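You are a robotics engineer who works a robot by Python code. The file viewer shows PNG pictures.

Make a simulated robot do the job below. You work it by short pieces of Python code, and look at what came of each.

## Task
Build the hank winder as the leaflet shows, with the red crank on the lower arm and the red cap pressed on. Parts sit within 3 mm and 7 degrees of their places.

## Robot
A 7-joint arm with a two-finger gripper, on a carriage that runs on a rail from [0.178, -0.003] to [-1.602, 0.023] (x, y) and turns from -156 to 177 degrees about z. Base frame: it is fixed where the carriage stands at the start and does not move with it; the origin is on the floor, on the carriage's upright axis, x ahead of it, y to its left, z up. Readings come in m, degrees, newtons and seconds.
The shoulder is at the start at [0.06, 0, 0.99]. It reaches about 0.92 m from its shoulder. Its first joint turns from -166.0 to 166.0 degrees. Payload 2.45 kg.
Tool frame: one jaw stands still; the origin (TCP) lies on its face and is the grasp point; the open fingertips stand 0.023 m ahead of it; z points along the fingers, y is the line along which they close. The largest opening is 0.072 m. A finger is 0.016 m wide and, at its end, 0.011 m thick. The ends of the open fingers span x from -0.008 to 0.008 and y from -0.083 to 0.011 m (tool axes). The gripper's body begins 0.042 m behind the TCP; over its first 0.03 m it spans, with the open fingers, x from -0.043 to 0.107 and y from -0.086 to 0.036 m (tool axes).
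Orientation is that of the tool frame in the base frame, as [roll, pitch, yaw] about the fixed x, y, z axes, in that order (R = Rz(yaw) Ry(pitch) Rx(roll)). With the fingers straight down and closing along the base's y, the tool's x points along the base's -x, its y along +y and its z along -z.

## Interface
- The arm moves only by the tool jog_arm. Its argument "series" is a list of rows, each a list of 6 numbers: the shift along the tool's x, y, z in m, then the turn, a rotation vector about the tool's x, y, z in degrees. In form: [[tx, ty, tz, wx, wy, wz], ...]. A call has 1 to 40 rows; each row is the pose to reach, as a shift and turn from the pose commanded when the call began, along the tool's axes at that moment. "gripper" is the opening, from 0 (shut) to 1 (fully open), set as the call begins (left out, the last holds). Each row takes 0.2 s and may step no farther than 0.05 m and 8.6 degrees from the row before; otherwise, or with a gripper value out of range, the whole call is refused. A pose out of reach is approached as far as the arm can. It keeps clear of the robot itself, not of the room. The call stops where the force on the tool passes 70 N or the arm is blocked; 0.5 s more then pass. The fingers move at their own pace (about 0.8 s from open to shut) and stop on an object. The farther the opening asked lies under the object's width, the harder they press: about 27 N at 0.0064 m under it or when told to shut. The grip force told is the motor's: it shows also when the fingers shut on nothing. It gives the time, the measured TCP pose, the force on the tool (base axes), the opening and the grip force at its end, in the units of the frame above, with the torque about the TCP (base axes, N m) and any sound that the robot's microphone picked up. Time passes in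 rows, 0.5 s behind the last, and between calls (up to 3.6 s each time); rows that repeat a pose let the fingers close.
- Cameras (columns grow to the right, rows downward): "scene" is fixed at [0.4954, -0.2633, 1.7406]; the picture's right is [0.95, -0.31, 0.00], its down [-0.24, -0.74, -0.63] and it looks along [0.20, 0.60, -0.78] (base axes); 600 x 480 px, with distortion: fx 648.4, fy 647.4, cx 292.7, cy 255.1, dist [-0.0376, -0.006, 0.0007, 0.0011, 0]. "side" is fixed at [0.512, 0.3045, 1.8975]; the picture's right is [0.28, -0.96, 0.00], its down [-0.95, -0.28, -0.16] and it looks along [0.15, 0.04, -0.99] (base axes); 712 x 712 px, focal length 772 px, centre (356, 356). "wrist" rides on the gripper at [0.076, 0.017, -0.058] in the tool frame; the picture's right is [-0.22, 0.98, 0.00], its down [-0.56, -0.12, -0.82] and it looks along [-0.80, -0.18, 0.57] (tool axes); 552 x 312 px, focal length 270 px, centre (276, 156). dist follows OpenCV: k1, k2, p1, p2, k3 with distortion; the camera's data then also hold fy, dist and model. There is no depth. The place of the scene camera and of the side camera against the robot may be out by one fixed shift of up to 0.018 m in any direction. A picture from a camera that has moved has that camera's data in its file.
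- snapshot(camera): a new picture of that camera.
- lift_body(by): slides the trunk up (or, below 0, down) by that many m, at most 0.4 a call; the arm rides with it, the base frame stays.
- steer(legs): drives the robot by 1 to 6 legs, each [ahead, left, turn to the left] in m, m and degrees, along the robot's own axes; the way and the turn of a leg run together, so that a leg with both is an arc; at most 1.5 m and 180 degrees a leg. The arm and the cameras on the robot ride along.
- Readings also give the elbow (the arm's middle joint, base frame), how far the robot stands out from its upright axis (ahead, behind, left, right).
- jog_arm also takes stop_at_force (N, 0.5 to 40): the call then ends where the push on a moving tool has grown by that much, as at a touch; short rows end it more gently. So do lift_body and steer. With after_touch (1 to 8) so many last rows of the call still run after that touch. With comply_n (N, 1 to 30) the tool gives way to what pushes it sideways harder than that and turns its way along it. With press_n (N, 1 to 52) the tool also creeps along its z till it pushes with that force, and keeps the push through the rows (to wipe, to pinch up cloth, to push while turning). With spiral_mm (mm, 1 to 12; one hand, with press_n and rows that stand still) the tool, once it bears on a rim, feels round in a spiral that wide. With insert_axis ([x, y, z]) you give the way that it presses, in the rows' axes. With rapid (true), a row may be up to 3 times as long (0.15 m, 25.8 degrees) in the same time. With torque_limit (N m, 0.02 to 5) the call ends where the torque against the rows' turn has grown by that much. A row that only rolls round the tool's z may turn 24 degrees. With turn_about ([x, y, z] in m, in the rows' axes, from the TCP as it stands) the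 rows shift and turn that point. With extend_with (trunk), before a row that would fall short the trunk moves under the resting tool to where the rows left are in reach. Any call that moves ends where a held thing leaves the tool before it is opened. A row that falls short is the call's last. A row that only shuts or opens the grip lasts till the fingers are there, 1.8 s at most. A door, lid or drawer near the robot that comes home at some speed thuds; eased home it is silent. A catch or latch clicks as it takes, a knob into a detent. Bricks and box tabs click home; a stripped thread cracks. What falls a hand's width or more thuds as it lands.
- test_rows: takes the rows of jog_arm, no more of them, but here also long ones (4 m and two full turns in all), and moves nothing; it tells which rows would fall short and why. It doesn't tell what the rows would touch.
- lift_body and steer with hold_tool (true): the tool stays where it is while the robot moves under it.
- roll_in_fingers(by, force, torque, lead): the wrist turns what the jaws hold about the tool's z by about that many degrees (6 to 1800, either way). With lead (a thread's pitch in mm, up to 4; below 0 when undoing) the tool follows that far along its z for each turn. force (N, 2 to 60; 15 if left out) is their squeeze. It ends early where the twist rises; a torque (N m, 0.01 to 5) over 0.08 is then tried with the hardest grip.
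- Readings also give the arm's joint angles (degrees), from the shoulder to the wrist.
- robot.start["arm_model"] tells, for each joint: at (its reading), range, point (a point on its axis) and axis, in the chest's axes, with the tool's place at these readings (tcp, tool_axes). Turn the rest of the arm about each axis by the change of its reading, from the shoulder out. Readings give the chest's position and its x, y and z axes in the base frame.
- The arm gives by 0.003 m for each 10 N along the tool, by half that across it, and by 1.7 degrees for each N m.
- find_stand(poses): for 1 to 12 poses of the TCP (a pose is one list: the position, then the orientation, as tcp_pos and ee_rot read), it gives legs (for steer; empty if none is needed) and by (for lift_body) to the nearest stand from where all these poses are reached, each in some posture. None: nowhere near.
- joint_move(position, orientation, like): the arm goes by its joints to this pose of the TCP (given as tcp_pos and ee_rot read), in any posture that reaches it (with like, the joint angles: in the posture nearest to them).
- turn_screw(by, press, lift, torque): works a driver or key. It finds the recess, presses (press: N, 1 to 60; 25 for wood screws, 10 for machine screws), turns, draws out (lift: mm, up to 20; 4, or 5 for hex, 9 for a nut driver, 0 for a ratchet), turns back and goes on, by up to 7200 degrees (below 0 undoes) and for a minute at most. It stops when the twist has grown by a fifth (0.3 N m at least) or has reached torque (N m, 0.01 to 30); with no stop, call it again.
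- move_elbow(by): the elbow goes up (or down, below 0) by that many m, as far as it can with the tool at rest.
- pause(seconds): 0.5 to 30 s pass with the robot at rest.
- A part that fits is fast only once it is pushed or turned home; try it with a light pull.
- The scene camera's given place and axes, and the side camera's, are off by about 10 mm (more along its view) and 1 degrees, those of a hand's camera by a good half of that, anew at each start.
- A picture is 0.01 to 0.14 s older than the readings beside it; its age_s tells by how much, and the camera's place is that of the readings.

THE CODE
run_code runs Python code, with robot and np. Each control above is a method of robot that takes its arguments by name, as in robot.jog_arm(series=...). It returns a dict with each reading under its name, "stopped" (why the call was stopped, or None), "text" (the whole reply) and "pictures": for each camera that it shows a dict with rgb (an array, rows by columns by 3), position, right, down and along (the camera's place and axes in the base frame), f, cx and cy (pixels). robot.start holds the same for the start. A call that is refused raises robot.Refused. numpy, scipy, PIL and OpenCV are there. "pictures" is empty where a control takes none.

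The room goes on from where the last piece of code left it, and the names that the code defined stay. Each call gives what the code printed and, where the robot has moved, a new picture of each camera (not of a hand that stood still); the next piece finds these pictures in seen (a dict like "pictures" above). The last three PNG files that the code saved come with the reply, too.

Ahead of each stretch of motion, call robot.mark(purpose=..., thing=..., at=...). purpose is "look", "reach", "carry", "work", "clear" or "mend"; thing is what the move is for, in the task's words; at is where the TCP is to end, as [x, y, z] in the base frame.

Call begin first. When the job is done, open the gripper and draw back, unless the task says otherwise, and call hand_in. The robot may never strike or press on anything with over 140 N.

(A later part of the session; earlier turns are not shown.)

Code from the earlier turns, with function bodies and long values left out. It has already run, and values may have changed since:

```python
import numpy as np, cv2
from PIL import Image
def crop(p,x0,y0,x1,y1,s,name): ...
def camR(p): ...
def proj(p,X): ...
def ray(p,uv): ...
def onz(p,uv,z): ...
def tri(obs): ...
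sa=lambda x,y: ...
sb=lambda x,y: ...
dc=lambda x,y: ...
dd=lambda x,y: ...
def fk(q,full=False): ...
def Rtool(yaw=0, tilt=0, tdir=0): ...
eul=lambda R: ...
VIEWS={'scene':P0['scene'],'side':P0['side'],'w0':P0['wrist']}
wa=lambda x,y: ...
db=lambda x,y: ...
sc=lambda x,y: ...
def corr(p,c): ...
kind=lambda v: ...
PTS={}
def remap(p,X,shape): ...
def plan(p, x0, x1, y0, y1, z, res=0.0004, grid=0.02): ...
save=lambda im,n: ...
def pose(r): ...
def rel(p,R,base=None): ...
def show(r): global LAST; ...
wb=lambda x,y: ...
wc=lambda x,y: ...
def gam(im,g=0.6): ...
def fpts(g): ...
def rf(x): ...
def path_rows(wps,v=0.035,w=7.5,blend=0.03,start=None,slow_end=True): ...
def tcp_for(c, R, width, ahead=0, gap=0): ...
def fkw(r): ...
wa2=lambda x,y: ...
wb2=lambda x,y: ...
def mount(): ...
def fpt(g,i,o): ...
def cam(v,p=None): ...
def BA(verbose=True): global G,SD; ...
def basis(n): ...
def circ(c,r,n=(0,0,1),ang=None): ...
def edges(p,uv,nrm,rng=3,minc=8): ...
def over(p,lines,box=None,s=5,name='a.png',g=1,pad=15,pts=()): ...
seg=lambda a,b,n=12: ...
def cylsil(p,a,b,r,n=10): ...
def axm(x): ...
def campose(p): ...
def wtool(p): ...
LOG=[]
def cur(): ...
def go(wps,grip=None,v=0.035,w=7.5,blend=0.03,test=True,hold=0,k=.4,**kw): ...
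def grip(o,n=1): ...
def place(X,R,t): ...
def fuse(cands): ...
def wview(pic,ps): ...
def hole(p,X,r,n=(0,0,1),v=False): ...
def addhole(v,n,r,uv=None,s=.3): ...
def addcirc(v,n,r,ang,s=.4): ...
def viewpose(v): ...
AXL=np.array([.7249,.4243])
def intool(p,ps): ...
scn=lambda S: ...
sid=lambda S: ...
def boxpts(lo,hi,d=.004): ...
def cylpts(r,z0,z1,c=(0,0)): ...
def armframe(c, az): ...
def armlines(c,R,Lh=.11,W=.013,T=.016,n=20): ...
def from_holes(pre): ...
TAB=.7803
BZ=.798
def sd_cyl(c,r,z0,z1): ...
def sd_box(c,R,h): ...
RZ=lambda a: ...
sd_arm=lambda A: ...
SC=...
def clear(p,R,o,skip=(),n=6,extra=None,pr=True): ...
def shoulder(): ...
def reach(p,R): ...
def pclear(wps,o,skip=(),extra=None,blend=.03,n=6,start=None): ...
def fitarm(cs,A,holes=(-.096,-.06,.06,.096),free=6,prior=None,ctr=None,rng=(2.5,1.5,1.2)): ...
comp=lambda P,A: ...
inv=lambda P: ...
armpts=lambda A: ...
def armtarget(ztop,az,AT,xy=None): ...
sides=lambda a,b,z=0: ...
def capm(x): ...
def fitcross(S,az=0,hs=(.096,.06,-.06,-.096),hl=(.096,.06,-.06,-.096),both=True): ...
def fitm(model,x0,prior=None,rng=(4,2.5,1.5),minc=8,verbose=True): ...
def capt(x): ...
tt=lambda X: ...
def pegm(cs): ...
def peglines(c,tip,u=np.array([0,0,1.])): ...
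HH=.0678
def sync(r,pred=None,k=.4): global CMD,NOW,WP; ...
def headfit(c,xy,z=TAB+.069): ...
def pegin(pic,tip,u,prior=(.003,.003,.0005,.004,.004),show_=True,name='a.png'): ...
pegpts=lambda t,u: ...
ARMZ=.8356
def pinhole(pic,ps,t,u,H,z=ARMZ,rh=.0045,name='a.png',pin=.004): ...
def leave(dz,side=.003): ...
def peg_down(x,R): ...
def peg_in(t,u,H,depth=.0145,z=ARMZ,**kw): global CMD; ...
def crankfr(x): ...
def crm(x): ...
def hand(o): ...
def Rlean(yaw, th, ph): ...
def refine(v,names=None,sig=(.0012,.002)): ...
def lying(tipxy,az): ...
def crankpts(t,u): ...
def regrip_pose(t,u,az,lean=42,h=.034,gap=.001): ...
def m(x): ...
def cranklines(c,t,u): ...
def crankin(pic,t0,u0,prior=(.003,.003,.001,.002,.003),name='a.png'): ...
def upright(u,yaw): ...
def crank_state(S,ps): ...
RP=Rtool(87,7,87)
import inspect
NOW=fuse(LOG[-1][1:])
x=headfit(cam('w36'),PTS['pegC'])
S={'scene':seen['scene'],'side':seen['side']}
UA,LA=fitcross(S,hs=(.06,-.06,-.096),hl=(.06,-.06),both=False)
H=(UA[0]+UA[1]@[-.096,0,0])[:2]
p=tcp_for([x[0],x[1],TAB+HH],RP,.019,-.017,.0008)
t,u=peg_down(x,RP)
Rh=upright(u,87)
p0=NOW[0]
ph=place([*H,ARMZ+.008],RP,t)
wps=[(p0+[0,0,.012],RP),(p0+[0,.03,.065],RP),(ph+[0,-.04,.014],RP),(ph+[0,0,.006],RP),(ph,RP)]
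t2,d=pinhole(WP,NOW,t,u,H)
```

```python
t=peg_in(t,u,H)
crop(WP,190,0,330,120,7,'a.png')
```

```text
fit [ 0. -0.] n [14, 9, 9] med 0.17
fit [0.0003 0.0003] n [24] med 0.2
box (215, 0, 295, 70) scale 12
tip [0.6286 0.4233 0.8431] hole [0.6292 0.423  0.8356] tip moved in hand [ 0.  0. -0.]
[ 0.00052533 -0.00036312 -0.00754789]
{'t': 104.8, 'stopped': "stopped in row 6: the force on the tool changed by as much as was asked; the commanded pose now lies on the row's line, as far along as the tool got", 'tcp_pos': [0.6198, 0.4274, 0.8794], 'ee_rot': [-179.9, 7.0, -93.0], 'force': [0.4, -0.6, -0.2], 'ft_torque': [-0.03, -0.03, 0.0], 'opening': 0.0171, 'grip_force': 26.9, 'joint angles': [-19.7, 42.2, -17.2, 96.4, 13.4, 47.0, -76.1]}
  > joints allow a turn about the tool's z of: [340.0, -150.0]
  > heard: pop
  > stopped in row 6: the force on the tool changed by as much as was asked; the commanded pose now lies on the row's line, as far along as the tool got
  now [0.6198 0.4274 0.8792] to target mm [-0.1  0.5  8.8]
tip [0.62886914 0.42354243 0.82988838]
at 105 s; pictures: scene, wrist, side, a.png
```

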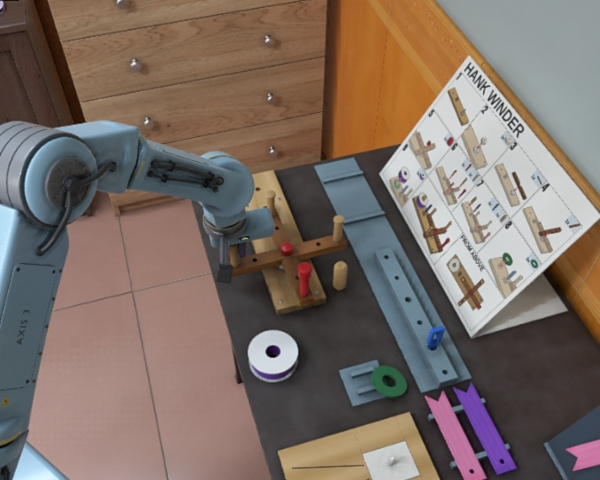

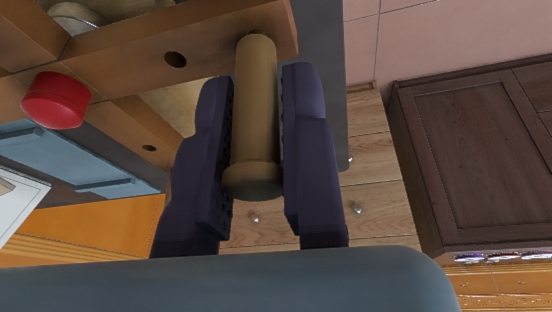

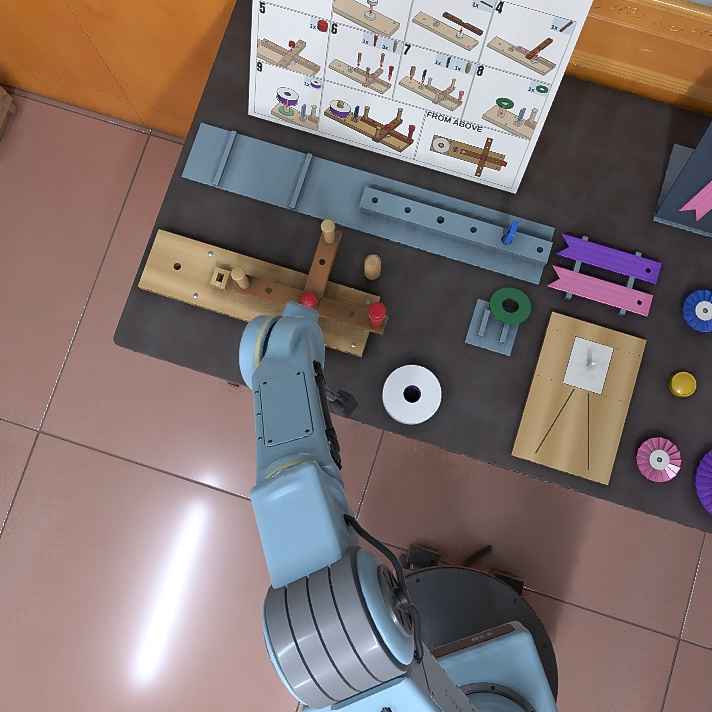

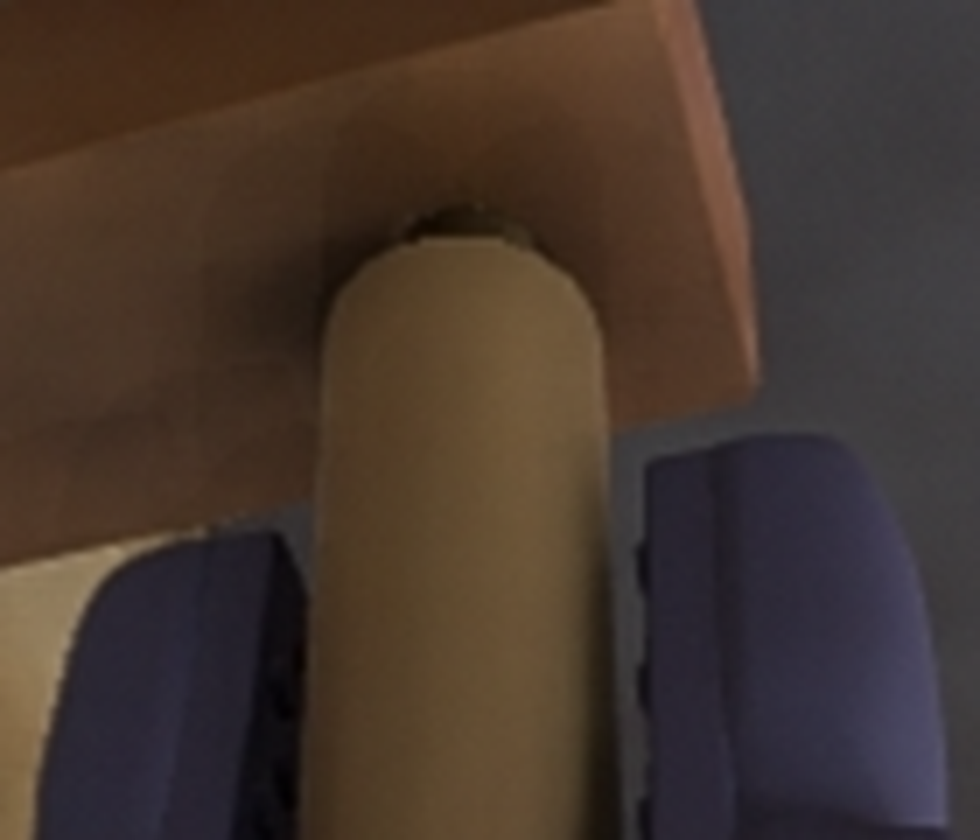

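```python
VIEWS['w37']=wview(WP,NOW);c=cam('w37')
capl=[circ([*AXL[:2],.854],.0115),circ([*AXL[:2],.8356],.0115)]
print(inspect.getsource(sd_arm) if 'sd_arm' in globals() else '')
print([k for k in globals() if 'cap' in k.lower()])
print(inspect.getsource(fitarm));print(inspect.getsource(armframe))
over(c,capl,box=(0,0,200,170),s=6,g=.7,name='a.png')
crop(seen['side'],260,200,400,390,6,'b.png')
crop(seen['scene'],210,180,360,320,6,'c.png')
```

```text
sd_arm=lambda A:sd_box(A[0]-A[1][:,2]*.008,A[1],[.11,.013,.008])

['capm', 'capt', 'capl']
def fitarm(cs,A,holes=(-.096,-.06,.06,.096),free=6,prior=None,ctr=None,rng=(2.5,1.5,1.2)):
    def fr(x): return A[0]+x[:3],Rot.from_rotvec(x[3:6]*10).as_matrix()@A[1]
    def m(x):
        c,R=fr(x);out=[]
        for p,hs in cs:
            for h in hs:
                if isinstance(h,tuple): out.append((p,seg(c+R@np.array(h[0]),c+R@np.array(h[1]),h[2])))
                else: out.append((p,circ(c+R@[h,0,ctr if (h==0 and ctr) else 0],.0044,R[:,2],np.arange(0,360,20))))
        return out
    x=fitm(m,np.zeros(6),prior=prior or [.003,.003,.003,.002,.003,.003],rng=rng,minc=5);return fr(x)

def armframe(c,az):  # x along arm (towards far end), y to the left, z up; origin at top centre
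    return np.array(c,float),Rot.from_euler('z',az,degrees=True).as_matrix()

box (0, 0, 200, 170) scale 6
at 105 s; pictures: a.png, b.png, c.png
```

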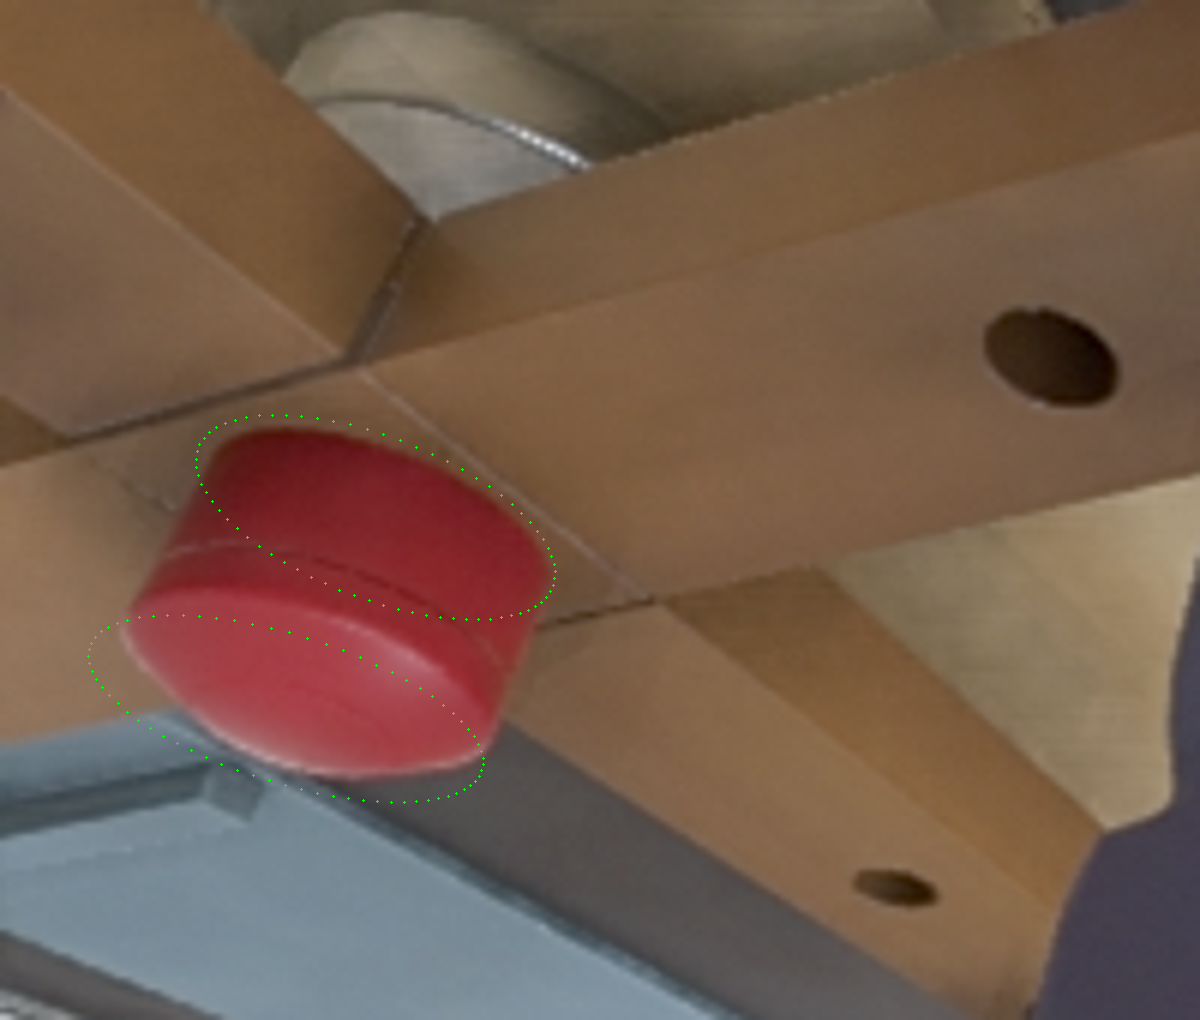

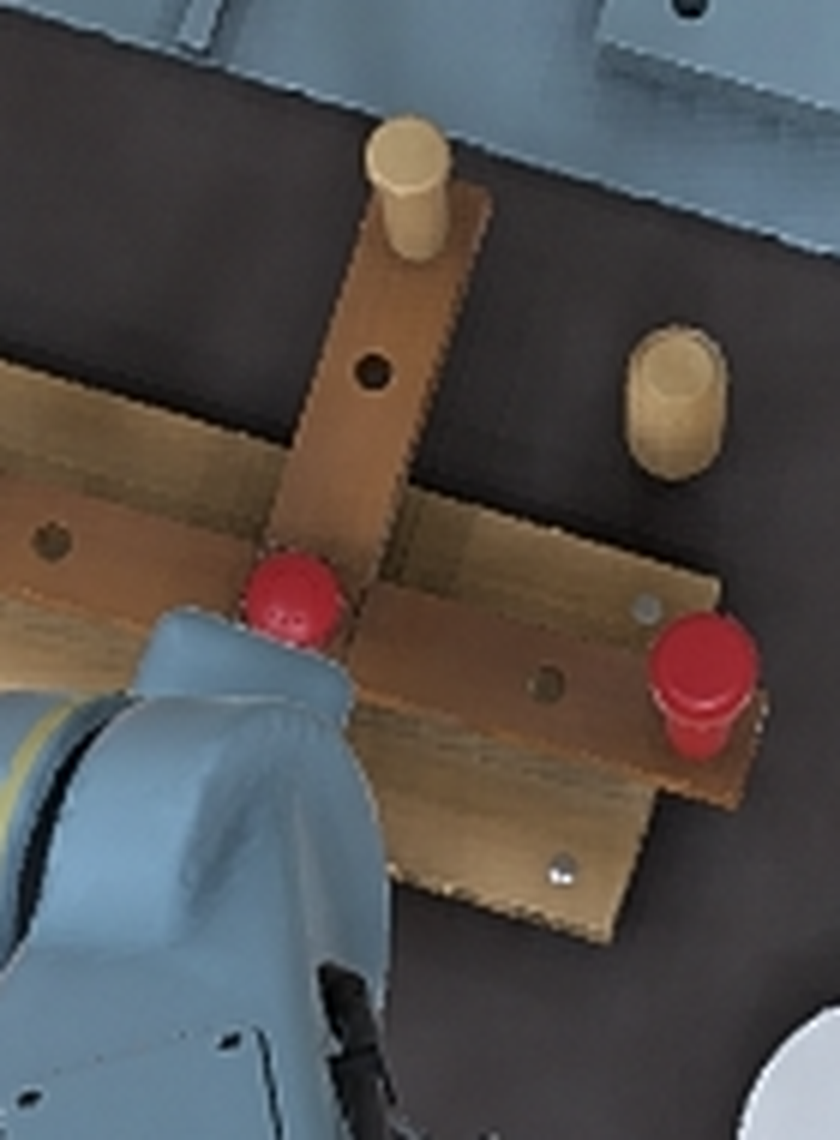

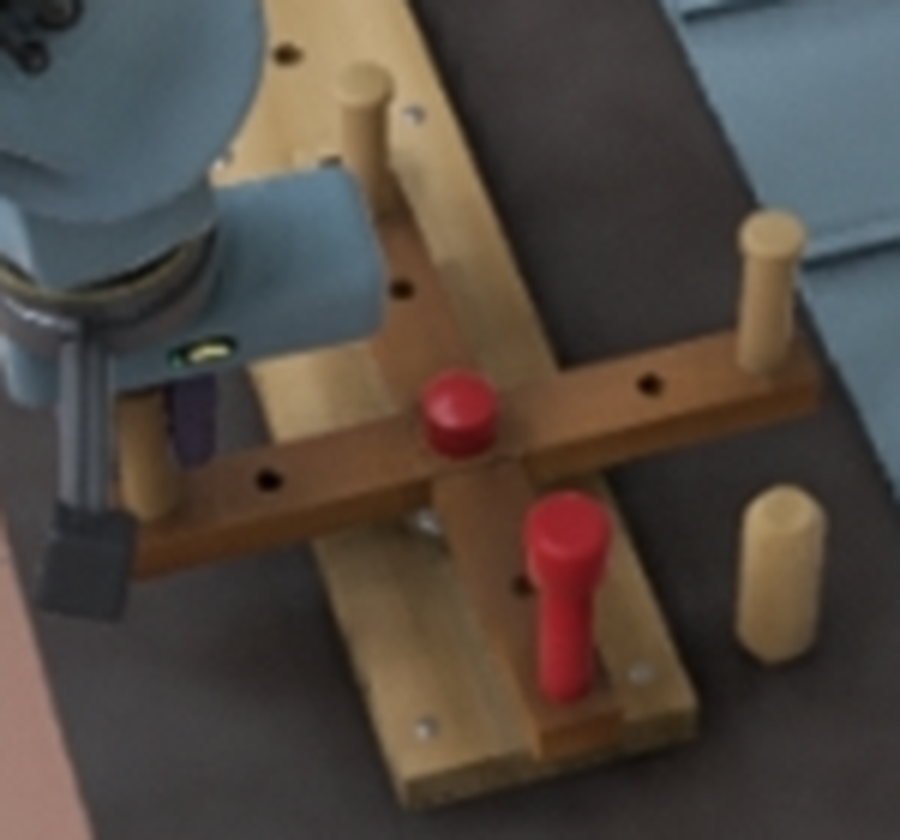

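```python
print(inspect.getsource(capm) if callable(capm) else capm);print(capt)
for k in VIEWS:
    c_=cam(k)
    try:
        q=proj(c_,[*AXL[:2],.85])[0];dd=(np.r_[AXL[:2],.85]-c_['position']);
        print(k,q.round(0),round(float(np.linalg.norm(dd)),3), 'IN' if (dd@c_['along']>0 and 0<q[0]<c_['rgb'].shape[1] and 0<q[1]<c_['rgb'].shape[0]) else '')
    except Exception as e: print(k,e)
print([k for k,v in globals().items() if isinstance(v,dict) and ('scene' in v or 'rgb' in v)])
```

```text
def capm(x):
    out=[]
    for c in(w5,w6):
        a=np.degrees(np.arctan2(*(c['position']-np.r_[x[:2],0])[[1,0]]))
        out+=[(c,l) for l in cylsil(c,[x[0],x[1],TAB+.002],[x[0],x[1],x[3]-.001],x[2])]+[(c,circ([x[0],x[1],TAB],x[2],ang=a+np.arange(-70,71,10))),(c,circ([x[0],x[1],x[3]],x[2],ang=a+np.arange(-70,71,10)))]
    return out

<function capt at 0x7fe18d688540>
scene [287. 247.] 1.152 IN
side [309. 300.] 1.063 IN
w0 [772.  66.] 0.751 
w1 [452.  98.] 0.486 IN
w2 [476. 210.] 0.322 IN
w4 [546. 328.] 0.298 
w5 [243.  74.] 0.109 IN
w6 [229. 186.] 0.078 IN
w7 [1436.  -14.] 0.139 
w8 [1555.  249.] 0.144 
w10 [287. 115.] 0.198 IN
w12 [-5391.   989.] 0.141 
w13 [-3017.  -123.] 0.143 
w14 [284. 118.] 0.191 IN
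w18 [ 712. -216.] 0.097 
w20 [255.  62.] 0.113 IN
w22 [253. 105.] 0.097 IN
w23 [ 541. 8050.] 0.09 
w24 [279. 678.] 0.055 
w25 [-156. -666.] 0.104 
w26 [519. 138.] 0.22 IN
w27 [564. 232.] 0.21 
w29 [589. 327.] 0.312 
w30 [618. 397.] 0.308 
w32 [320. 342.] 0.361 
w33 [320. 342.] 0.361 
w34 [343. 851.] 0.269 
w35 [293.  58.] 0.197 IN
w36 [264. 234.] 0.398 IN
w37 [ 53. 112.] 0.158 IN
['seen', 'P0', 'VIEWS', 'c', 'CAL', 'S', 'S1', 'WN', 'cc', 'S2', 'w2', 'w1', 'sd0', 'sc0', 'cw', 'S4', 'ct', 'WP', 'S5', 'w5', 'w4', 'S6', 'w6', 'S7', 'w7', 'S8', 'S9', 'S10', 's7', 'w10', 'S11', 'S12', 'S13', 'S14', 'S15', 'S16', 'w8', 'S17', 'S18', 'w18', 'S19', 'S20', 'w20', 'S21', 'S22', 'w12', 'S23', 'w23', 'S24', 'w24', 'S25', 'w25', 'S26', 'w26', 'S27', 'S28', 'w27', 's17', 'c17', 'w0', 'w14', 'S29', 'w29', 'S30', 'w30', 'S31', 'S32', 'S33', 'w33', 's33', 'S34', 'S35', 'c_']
at 105 s; pictures: none, as the robot has not moved
```

```python
S37={k:seen[k] for k in('scene','side','wrist')}
rows=[]
for n in ['S21','S22','S23','S24','S25','S26','S27','S28','S29','S30','S31','S32','S33','S34','S35','S','S37']:
    s_=globals()[n]
    if 'scene' not in s_: continue
    im=np.array(Image.fromarray(s_['scene']['rgb'][232:268,271:303]).resize((32*7,36*7),Image.BICUBIC))
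    cv2.putText(im,n,(3,15),0,.5,(255,255,0),1);rows.append(im)
    a=s_['scene']['rgb'][236:262,275:299].astype(float);m=np.clip((a[...,0]-a[...,1]-70)/30,0,1);yy,xx=np.mgrid[:26,:24]
    print(n,list(s_.keys()),round(m.sum(),1),((m*xx).sum()/max(m.sum(),1e-9)+275).round(2),((m*yy).sum()/max(m.sum(),1e-9)+236).round(2))
while len(rows)%6: rows.append(rows[0]*0)
save(np.vstack([np.hstack(rows[i:i+6]) for i in range(0,len(rows),6)]),'a.png')
```

```text
S21 ['scene', 'wrist', 'side'] 0.0 275.0 236.0
S22 ['scene', 'wrist', 'side'] 0.0 275.0 236.0
S23 ['scene', 'wrist', 'side'] 76.7 285.87 246.59
S24 ['scene', 'wrist', 'side'] 76.9 285.72 246.77
S25 ['scene', 'wrist', 'side'] 87.7 285.71 246.81
S26 ['scene', 'wrist', 'side'] 114.5 285.43 247.27
S27 ['scene', 'wrist', 'side'] 0.0 275.0 236.0
S28 ['scene', 'wrist', 'side'] 88.9 285.58 246.64
S29 ['scene', 'wrist', 'side'] 0.0 275.0 236.0
S30 ['scene', 'wrist', 'side'] 0.2 282.86 242.14
S31 ['scene', 'wrist', 'side'] 1.8 282.82 242.49
S32 ['scene', 'wrist', 'side'] 108.7 285.59 247.02
S33 ['scene', 'wrist', 'side'] 108.6 285.6 247.01
S34 ['scene', 'wrist', 'side'] 0.0 275.0 236.0
S35 ['scene', 'wrist', 'side'] 15.7 287.41 242.96
S ['scene', 'side'] 113.0 285.51 247.23
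S37 ['scene', 'side', 'wrist'] 60.6 286.3 246.67
at 105 s; pictures: a.png
```

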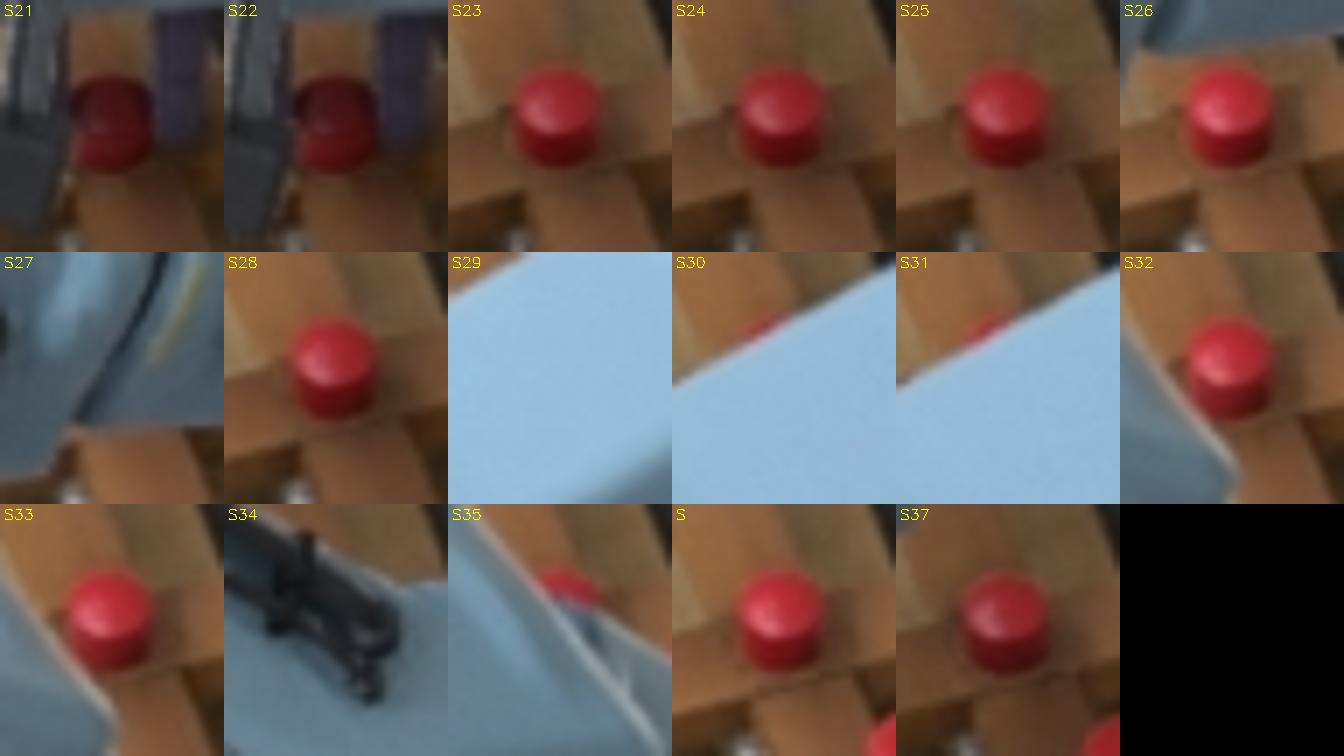

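```python
def capfit(c,z0=.8372,rng=(2.5,1.5,1.2),freexy=True):
    a=np.degrees(np.arctan2(*(c['position']-np.r_[AXL[:2],0])[[1,0]]))
    def m(x):
        return [(c,l) for l in cylsil(c,[x[0],x[1],x[2]+.002],[x[0],x[1],x[2]+.013],.011)]+[(c,circ([x[0],x[1],x[2]],.011,ang=a+np.arange(-70,71,10))),(c,circ([x[0],x[1],x[2]+.0155],.0107,ang=a+180+np.arange(-70,71,10)))]
    x=fitm(m,[AXL[0],AXL[1],z0],prior=[.002,.002,.002],rng=rng,minc=5);return x,m(x)
for n in ['S23','S24','S25','S26','S28','S','S37']:
    c_=scn(globals()[n]);x_,_=capfit(c_);print(n,proj(c_,x_+[0,0,.008]).round(2))
c=cam('w37');x_,L=capfit(c,rng=(5,2.5,1.5))
A=fitarm([(c,[-.06,((-.095,-.013,0),(-.02,-.013,0),20),((-.085,.013,0),(-.02,.013,0),20),((-.095,-.013,-.016),(-.03,-.013,-.016),20),((-.11,-.012,0),(-.11,.01,0),10)])],UA,prior=[.002,.002,.002,.001,.002,.003],rng=(4,2.5,1.5));print(A[0],eul(A[1]))
over(c,[l for _,l in L]+[circ(A[0]+A[1]@[h,0,0],.0044) for h in(-.06,-.096)]+[seg(A[0]+A[1]@[-.11,s,z],A[0]+A[1]@[.02,s,z],60) for s,z in((-.013,0),(.013,0),(-.013,-.016))],box=(0,0,320,170),s=4,g=.7)
for i,l in enumerate(LOG): 
    p_=fuse(l[1:])[0]
    if np.hypot(p_[0]-.72,p_[1]-.425)<.03: print(i,p_.round(4))
```

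```text
fit [0.7243 0.425  0.8362] n [10, 6, 15, 15] med 0.7
S23 [[286.42 248.84]]
fit [0.7244 0.425  0.8361] n [10, 6, 15, 15] med 0.64
S24 [[286.49 248.85]]
fit [0.7243 0.4249 0.8361] n [10, 5, 15, 15] med 0.71
S25 [[286.42 248.9 ]]
fit [0.725  0.4249 0.8368] n [7, 9, 15, 15] med 0.55
S26 [[286.79 248.56]]
fit [0.7245 0.4247 0.8361] n [8, 5, 15, 15] med 0.74
S28 [[286.6  248.94]]
fit [0.7246 0.4249 0.8361] n [10, 6, 15, 15] med 0.74
S [[286.58 248.87]]
fit [0.7241 0.4245 0.8361] n [10, 5, 15, 15] med 0.72
S37 [[286.38 249.11]]
fit [0.7249 0.4247 0.8361] n [10, 10, 15, 11] med 0.45
fit [ 0.0001 -0.0003  0.001  -0.0003  0.0002 -0.0013] n [18, 18, 17, 12, 8] med 0.26
[0.72495715 0.4243725  0.83591549] [-0.19947547806253613, 0.2545160634773364, 0.06288316036910747]
box (0, 0, 320, 170) scale 4
0 [0.7088 0.427  0.88  ]
1 [0.7087 0.4257 0.8319]
2 [0.7084 0.4262 0.8328]
21 [0.7144 0.429  0.8859]
22 [0.714  0.4266 0.8635]
23 [0.714  0.4276 0.8636]
24 [0.7141 0.427  0.863 ]
25 [0.714  0.428  0.8633]
at 105 s; pictures: a.png
```

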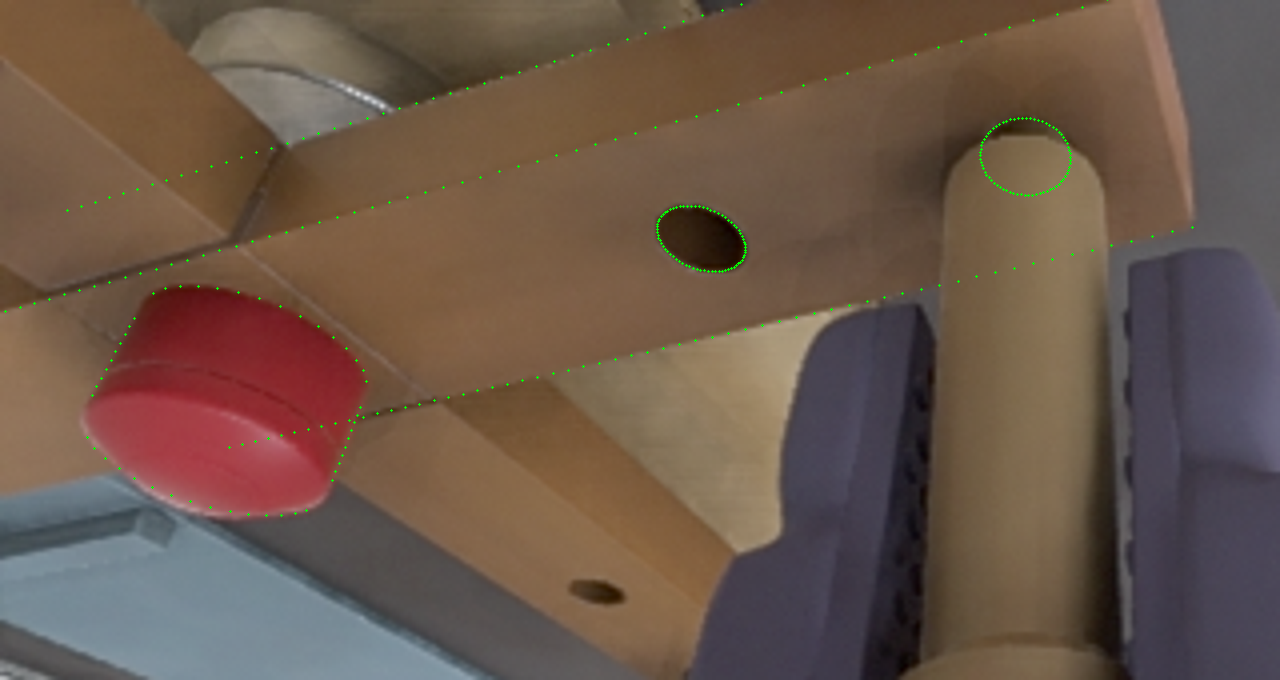

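```python
CMD=NOW;p0,R0=CMD
r=go([(p0+[0,-.0002,-.0078],R0)],v=.002,stop_at_force=2.5)
print(NOW[0]+NOW[1]@t)
crop(WP,190,0,330,120,7,'a.png')
```

```text
{'t': 106.5, 'stopped': None, 'tcp_pos': [0.6196, 0.427, 0.8708], 'ee_rot': [-179.9, 7.0, -93.0], 'force': [0.2, 1.0, -0.8], 'ft_torque': [0.0, -0.01, -0.01], 'opening': 0.0171, 'grip_force': 26.2, 'joint angles': [-19.4, 42.8, -16.7, 96.8, 14.0, 45.8, -76.1]}
  > joints allow a turn about the tool's z of: [340.0, -150.0]
  now [0.6196 0.4267 0.8712] err mm [-0.3 -0.8 -0.3] deg [-0.04  0.02  0.01] spread [1.2 1.4 0.7]
[0.62869769 0.42280032 0.82188359]
at 107 s; pictures: scene, wrist, side, a.png
```

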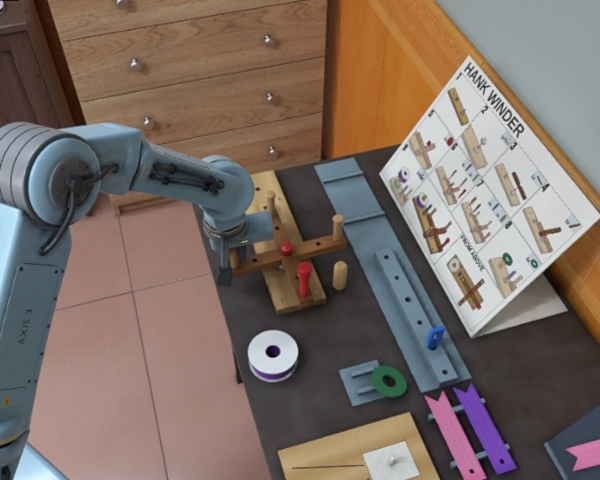

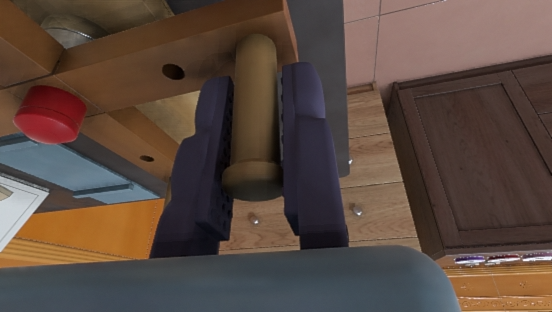

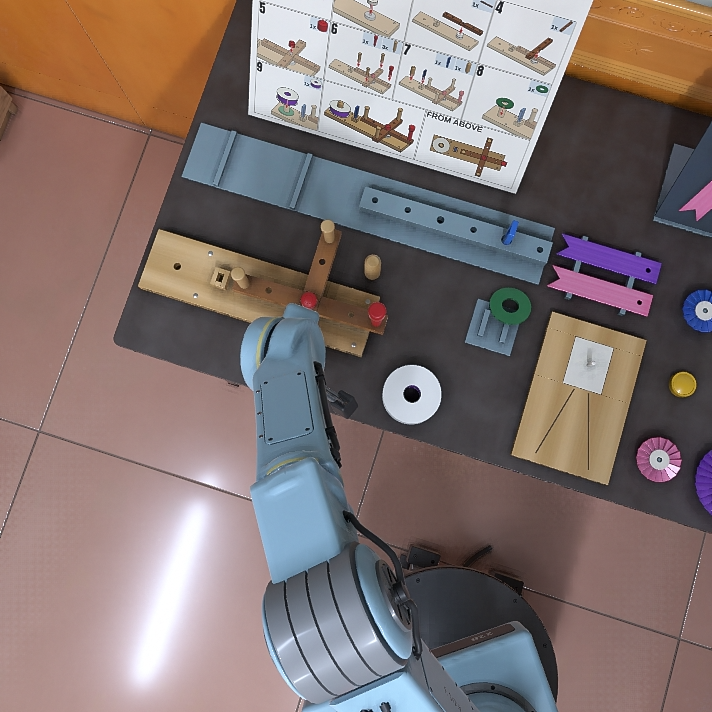

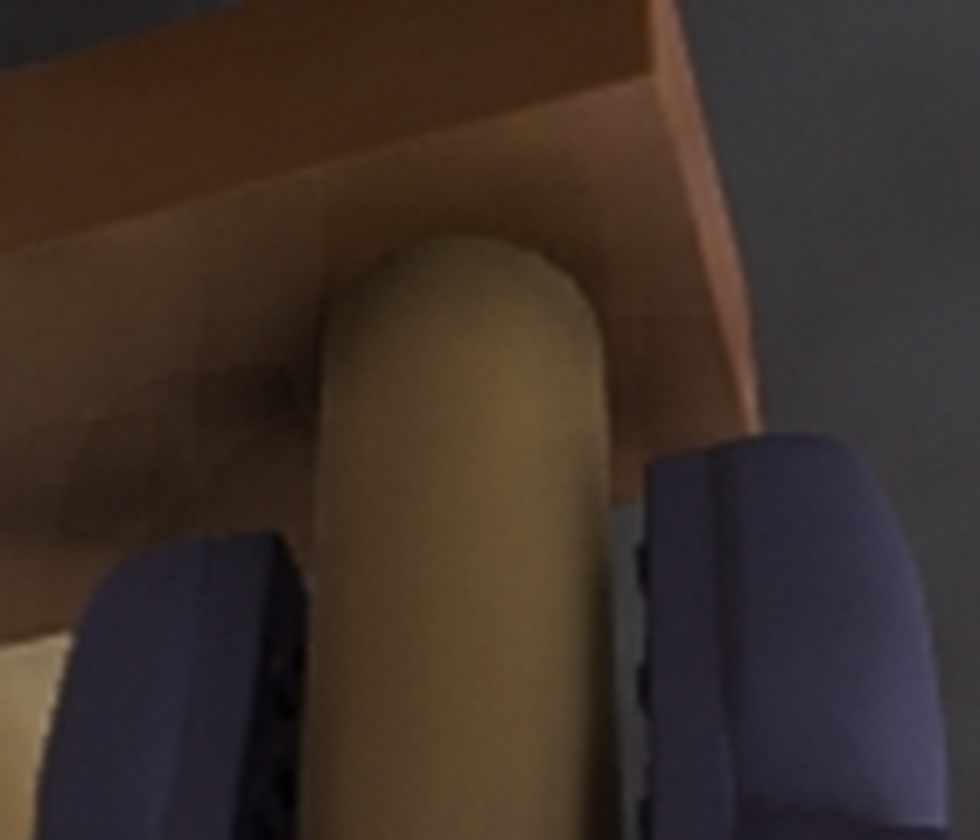

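```python
SC['peg3']=sd_cyl([.6287,.423],.0095,.8356,.892)
RC=Rtool(90,0,0)
pc=np.array([.7249,.4245,.854+.023])+RC[:,1]*.001
clear(pc,RC,.002,skip=('capon','axle'))
wps=leave(.05)+[(pc+[-.03,0,.048],RC),(pc+[0,0,.03],RC)]
pclear(wps,.028,blend=.012)
print(PTS['spin'])
for yaw in(90,100,110,120,130):
  for zt in (.826,.832):
    R=Rtool(yaw,20,yaw);p=np.r_[PTS['spin'][:2],zt]+R[:,1]*.012+R[:,0]*.003
    print(yaw,zt,end='');clear(p,R,.034,skip=('spin',),n=4)
```

```text
reach 0.6385 [(14.9, 'cam', 'crank'), (19.0, 'fix', 'up'), (19.1, 'mov', 'up'), (19.5, 'fix', 'lo'), (19.5, 'mov', 'lo'), (27.0, 'block', 'peg2')]
  path: reach 0.6424 [(2.0, 'fix', 'peg3'), (6.3, 'mov', 'peg3'), (15.7, 'fix', 'up'), (15.8, 'mov', 'up'), (23.3, 'block', 'peg3'), (30.0, 'fix', 'capon')]
[0.80196857 0.35574564 0.85069806]
90 0.826  reach 0.6215 [(10.7, 'fix', 'board'), (10.7, 'flange', 'crank'), (14.2, 'flange', 'crankS'), (17.7, 'block', 'crank')]
90 0.832  reach 0.6215 [(10.7, 'flange', 'crank'), (13.5, 'fix', 'board'), (14.9, 'flange', 'crankS'), (17.7, 'block', 'crank')]
100 0.826  reach 0.6314 [(11.2, 'fix', 'board'), (15.6, 'flange', 'crank'), (19.3, 'flange', 'crankS'), (20.3, 'fix', 'table')]
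100 0.832  reach 0.6315 [(14.1, 'fix', 'board'), (15.6, 'flange', 'crank'), (20.4, 'flange', 'crankS'), (21.1, 'block', 'crank')]
110 0.826  reach 0.6423 [(10.9, 'fix', 'board'), (20.3, 'fix', 'table'), (20.3, 'mov', 'table'), (20.7, 'flange', 'crank')]
110 0.832  reach 0.6424 [(15.1, 'fix', 'board'), (20.7, 'flange', 'crank'), (22.2, 'block', 'crank'), (25.7, 'block', 'crankS')]
120 0.826  reach 0.6536 [(10.7, 'fix', 'board'), (20.3, 'fix', 'table'), (20.3, 'mov', 'table'), (24.6, 'block', 'crank')]
120 0.832  reach 0.6537 [(15.6, 'fix', 'board'), (23.8, 'block', 'crank'), (26.1, 'flange', 'crank'), (26.3, 'block', 'crankS')]
130 0.826  reach 0.6652 [(11.1, 'fix', 'board'), (20.3, 'fix', 'table'), (20.3, 'mov', 'table'), (27.6, 'mov', 'up')]
130 0.832  reach 0.6652 [(16.0, 'fix', 'board'), (26.3, 'fix', 'table'), (26.3, 'mov', 'table'), (26.7, 'mov', 'up')]
at 107 s; pictures: none, as the robot has not moved
```

```python
robot.mark(purpose='clear',thing='peg',at=(CMD[0]+[0,0,.058]).tolist())
grip(.028)
wps=leave(.058)+[(pc+[-.03,0,.052],RC),(pc+[0,0,.036],RC)]
pclear(wps,.028,blend=.012)
r=go(wps,blend=.012)
VIEWS['w38']=wview(WP,NOW);c=cam('w38');x_,L=capfit(c,z0=.8361,rng=(5,2.5,1.5));over(c,[l for _,l in L],s=10,g=.7)
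```

```text
{'t': 107.2, 'stopped': None, 'tcp_pos': [0.6196, 0.427, 0.8709], 'ee_rot': [-179.9, 7.0, -93.0], 'force': [-0.6, 0.3, -0.1], 'ft_torque': [-0.03, -0.01, 0.01], 'opening': 0.0286, 'grip_force': 0.0, 'joint angles': [-19.4, 42.8, -16.7, 96.8, 14.0, 45.8, -76.1]}
  > mean force: [0.05, 0.07, 0.21]
  > joints allow a turn about the tool's z of: [340.0, -150.0]
  now [0.6196 0.4266 0.8712] err mm [-0.2 -0.5 -0.2] deg [-0.03  0.01  0.01] spread [1.2 1.3 0.6]
  path: reach 0.6433 [(2.0, 'fix', 'peg3'), (6.3, 'mov', 'peg3'), (15.7, 'fix', 'up'), (15.8, 'mov', 'up'), (23.3, 'block', 'peg3'), (36.0, 'fix', 'capon')]
{'t': 109.0, 'stopped': None, 'tcp_pos': [0.7245, 0.4232, 0.9129], 'ee_rot': [179.8, -0.1, -90.1], 'force': [0.7, -0.6, -0.5], 'ft_torque': [0.0, 0.0, 0.02], 'opening': 0.0286, 'grip_force': 0.2, 'joint angles': [-12.6, 51.3, -19.1, 69.7, -3.3, 72.8, -83.0]}
  > joints allow a turn about the tool's z of: [330.0, -110.0]
  now [0.7242 0.4235 0.913 ] err mm [ 0.6 -1.2 -0.1] deg [-0.08  0.22 -0.04] spread [1.5 0.4 1.3]
fit [0.7239 0.424  0.8362] n [10, 10, 1, 15] med 0.27
box (244, 0, 322, 64) scale 10
at 109 s; pictures: scene, wrist, side, a.png
```

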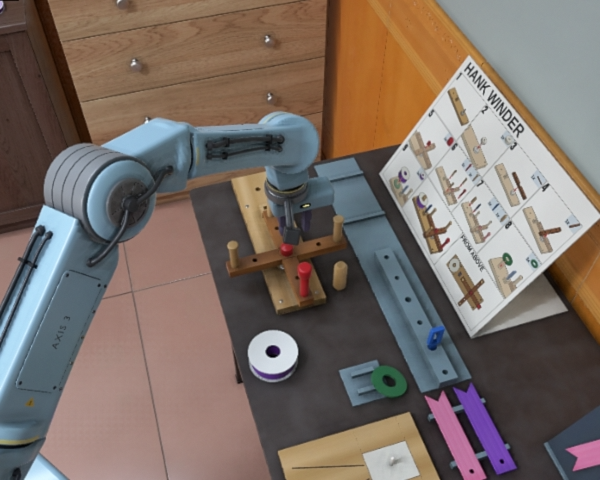

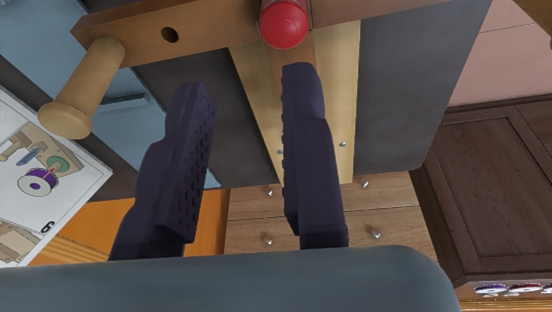

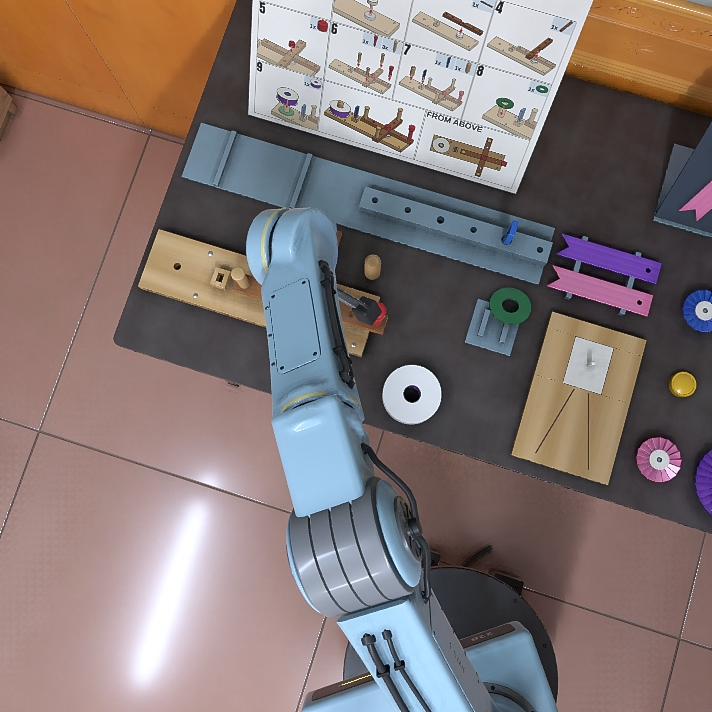

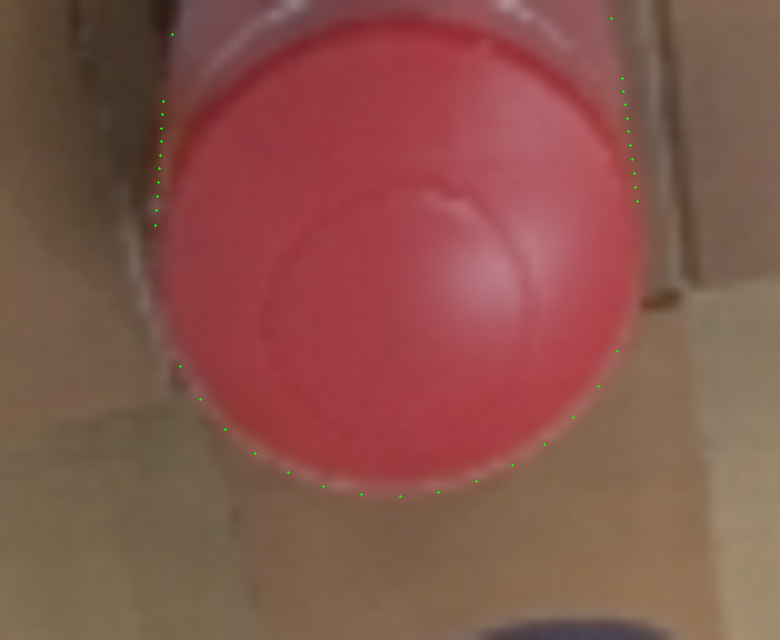

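```python
pc=np.array([.7243,.4243,.879])+RC[:,1]*.001
robot.mark(purpose='mend',thing='red cap',at=(pc-[0,0,.003]).tolist())
r=go([(pc,RC)],grip=.002,v=.011,stop_at_force=None) if False else go([(pc,RC)],grip=.002,v=.011)
r=robot.jog_arm(series=[[0]*6]*5,press_n=25);show(r);sync(r);print(NOW[0]);print(r['text'])
```

```text
{'t': 110.2, 'stopped': None, 'tcp_pos': [0.7223, 0.4237, 0.8789], 'ee_rot': [-179.8, -0.3, -90.0], 'force': [0.0, 0.0, 0.0], 'ft_torque': [0.01, -0.01, 0.03], 'opening': 0.003, 'grip_force': 0.1, 'joint angles': [-13.2, 53.6, -19.6, 71.6, -0.2, 67.9, -82.2]}
  > joints allow a turn about the tool's z of: [330.0, -120.0]
  now [0.7232 0.424  0.8791] err mm [-0.3 -0.3  0.1] deg [-0.17 -0.1   0.03] spread [1.8 0.4 1. ]
{'t': 111.4, 'stopped': None, 'tcp_pos': [0.7231, 0.4241, 0.8764], 'ee_rot': [-179.5, 0.1, -89.9], 'force': [-1.6, -1.1, 26.9], 'ft_torque': [-0.05, 0.07, 0.01], 'opening': 0.0, 'grip_force': 21.2, 'joint angles': [-13.0, 53.8, -19.4, 71.6, 0.1, 67.0, -82.0]}
  > mean force: [-1.01, -0.8, 17.93]
  > joints allow a turn about the tool's z of: [330.0, -120.0]
  > heard: snap
[0.72317106 0.42375289 0.87824254]
t: 111.4
tcp_pos: [0.7231, 0.4241, 0.8764]
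ee_rot: [-179.5, 0.1, -89.9]
force: [-1.6, -1.1, 26.9]
mean force: [-1.01, -0.8, 17.93]
ft_torque: [-0.05, 0.07, 0.01]
opening: 0.0
grip_force: 21.2
joint angles: [-13.0, 53.8, -19.4, 71.6, 0.1, 67.0, -82.0]
elbow: [0.4661, 0.2849, 1.2025]
joints allow a turn about the tool's z of: [330.0, -120.0]
trunk travel left (down, up): [-0.474, 0.116]
robot x, y, heading: [0.1752, -0.0022, 35.3]
stands out: [0.77, 1.678, 1.267, 0.225]
chest position: [0.1741, -0.004, 0.9905]
chest axes: [[0.8171, 0.5765, 0.0018], [-0.5765, 0.8171, 0.0001], [-0.0014, -0.0011, 1.0]]
heard: snap
at 111 s; pictures: scene, wrist, side
```

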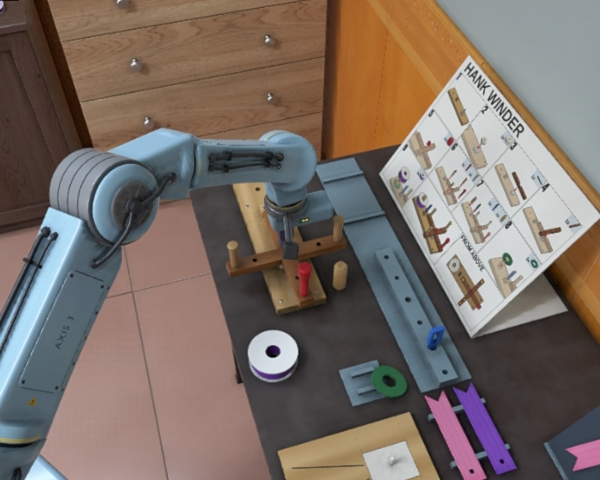

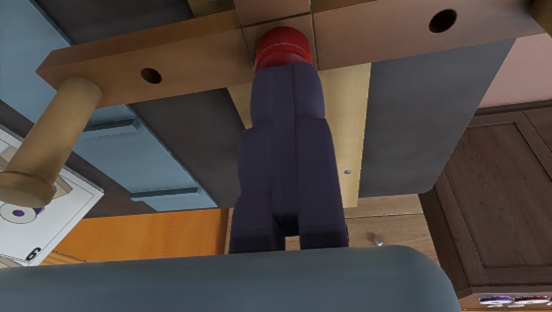

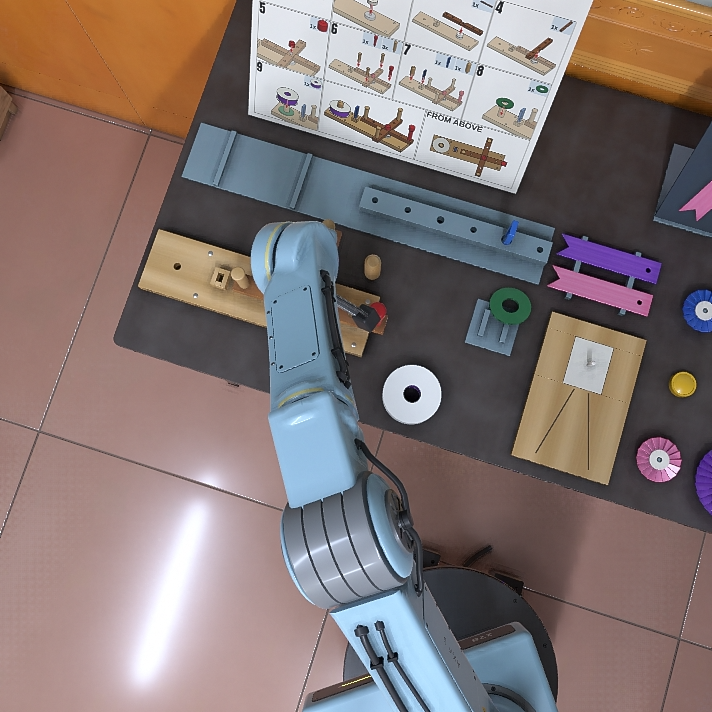

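```python
CMD=(np.array([.7232,.4240,.8770-.008]),RC)
RS=Rtool(112,20,112);RS2=Rtool(50,20,50)
def spin_tcp(xy,R,gap=.001,zt=.826): 
    h=R[:,0]*[1,1,0];h/=np.linalg.norm(h);return np.r_[xy[:2],zt]+R[:,1]*(.011+gap)+h*.005
ps=spin_tcp(PTS['spin'],RS)
clear(ps,RS,.034,skip=('spin',))
ts=RS.T@(np.r_[PTS['spin'][:2],TAB]-ps);us=RS.T@[0,0,1];print(ts,us)
ct=wtool(WP);print(proj(ct,[ts,ts-us*.008,ts+us*.014]))
pp=place(np.r_[PTS['bhole'][:2],BZ-.014],RS2,ts);print(pp);clear(pp,RS2,.034)
for dz in(0,.02,.05,.1): print(dz,reach(pp+[0,0,dz],RS2))
hv=ps+RS[:,1]*.003+[0,0,.062]
wps=[(pc+[0.004,0,.03],RC),(hv+[-.03,.02,.03],Rtool(105,12,105)),(hv,RS)]
pclear(wps,.034,start=(pc+[0,0,.012],RC))
pclear([(ps+RS[:,1]*.003,RS)],.034,start=(hv,RS))
# earlier look at the spindle
def spinlines(c,tip,u=np.array([0,0,1.])):
    return [circ(tip+u*h,r,u,np.arange(0,360,12)) for h,r in((0,.0035),(.0015,.00475),(.014,.011),(.064,.011),(.0705,.008))]+cylsil(c,tip+u*.014,tip+u*.064,.011)
a=over(cam('w26'),spinlines(cam('w26'),np.r_[PTS['spin'][:2],TAB]),s=8,g=.7,name='a.png')
a=over(cam('w27'),spinlines(cam('w27'),np.r_[PTS['spin'][:2],TAB]),s=8,g=.7,name='b.png')
```

```text
  reach 0.6468 [(12.1, 'fix', 'board'), (21.4, 'fix', 'table'), (21.4, 'mov', 'table'), (22.8, 'flange', 'crank'), (23.0, 'block', 'crank'), (25.7, 'block', 'crankS')]
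[ 0.01093186 -0.012       0.04465405] [-0.34202014 -0.         -0.93969262]
[[247.8186351   30.2245378 ]
 [246.9627475   13.32798894]
 [249.403286    61.50800456]]
[0.71504442 0.63273295 0.8297    ]
  reach 0.7155 [(7.2, 'fix', 'board'), (7.2, 'mov', 'board'), (23.1, 'block', 'peg1'), (25.1, 'fix', 'table'), (25.1, 'mov', 'table'), (27.8, 'mov', 'sock')]
0 0.7154957442022554
0.02 0.7160473218781899
0.05 0.7179193394560501
0.1 0.7237970682162809
  path: reach 0.6473 [(13.5, 'fix', 'spin'), (15.0, 'mov', 'spin'), (18.1, 'fix', 'capon'), (24.1, 'fix', 'axle'), (24.7, 'fix', 'crank'), (25.5, 'mov', 'peg2')]
  path: reach 0.6469 [(4.0, 'fix', 'spin'), (7.6, 'mov', 'spin'), (10.3, 'fix', 'board'), (16.4, 'block', 'spin'), (19.2, 'block', 'crank'), (20.3, 'flange', 'crank')]
box (321, 0, 408, 134) scale 8
box (337, 73, 441, 242) scale 8
at 111 s; pictures: a.png, b.png
```

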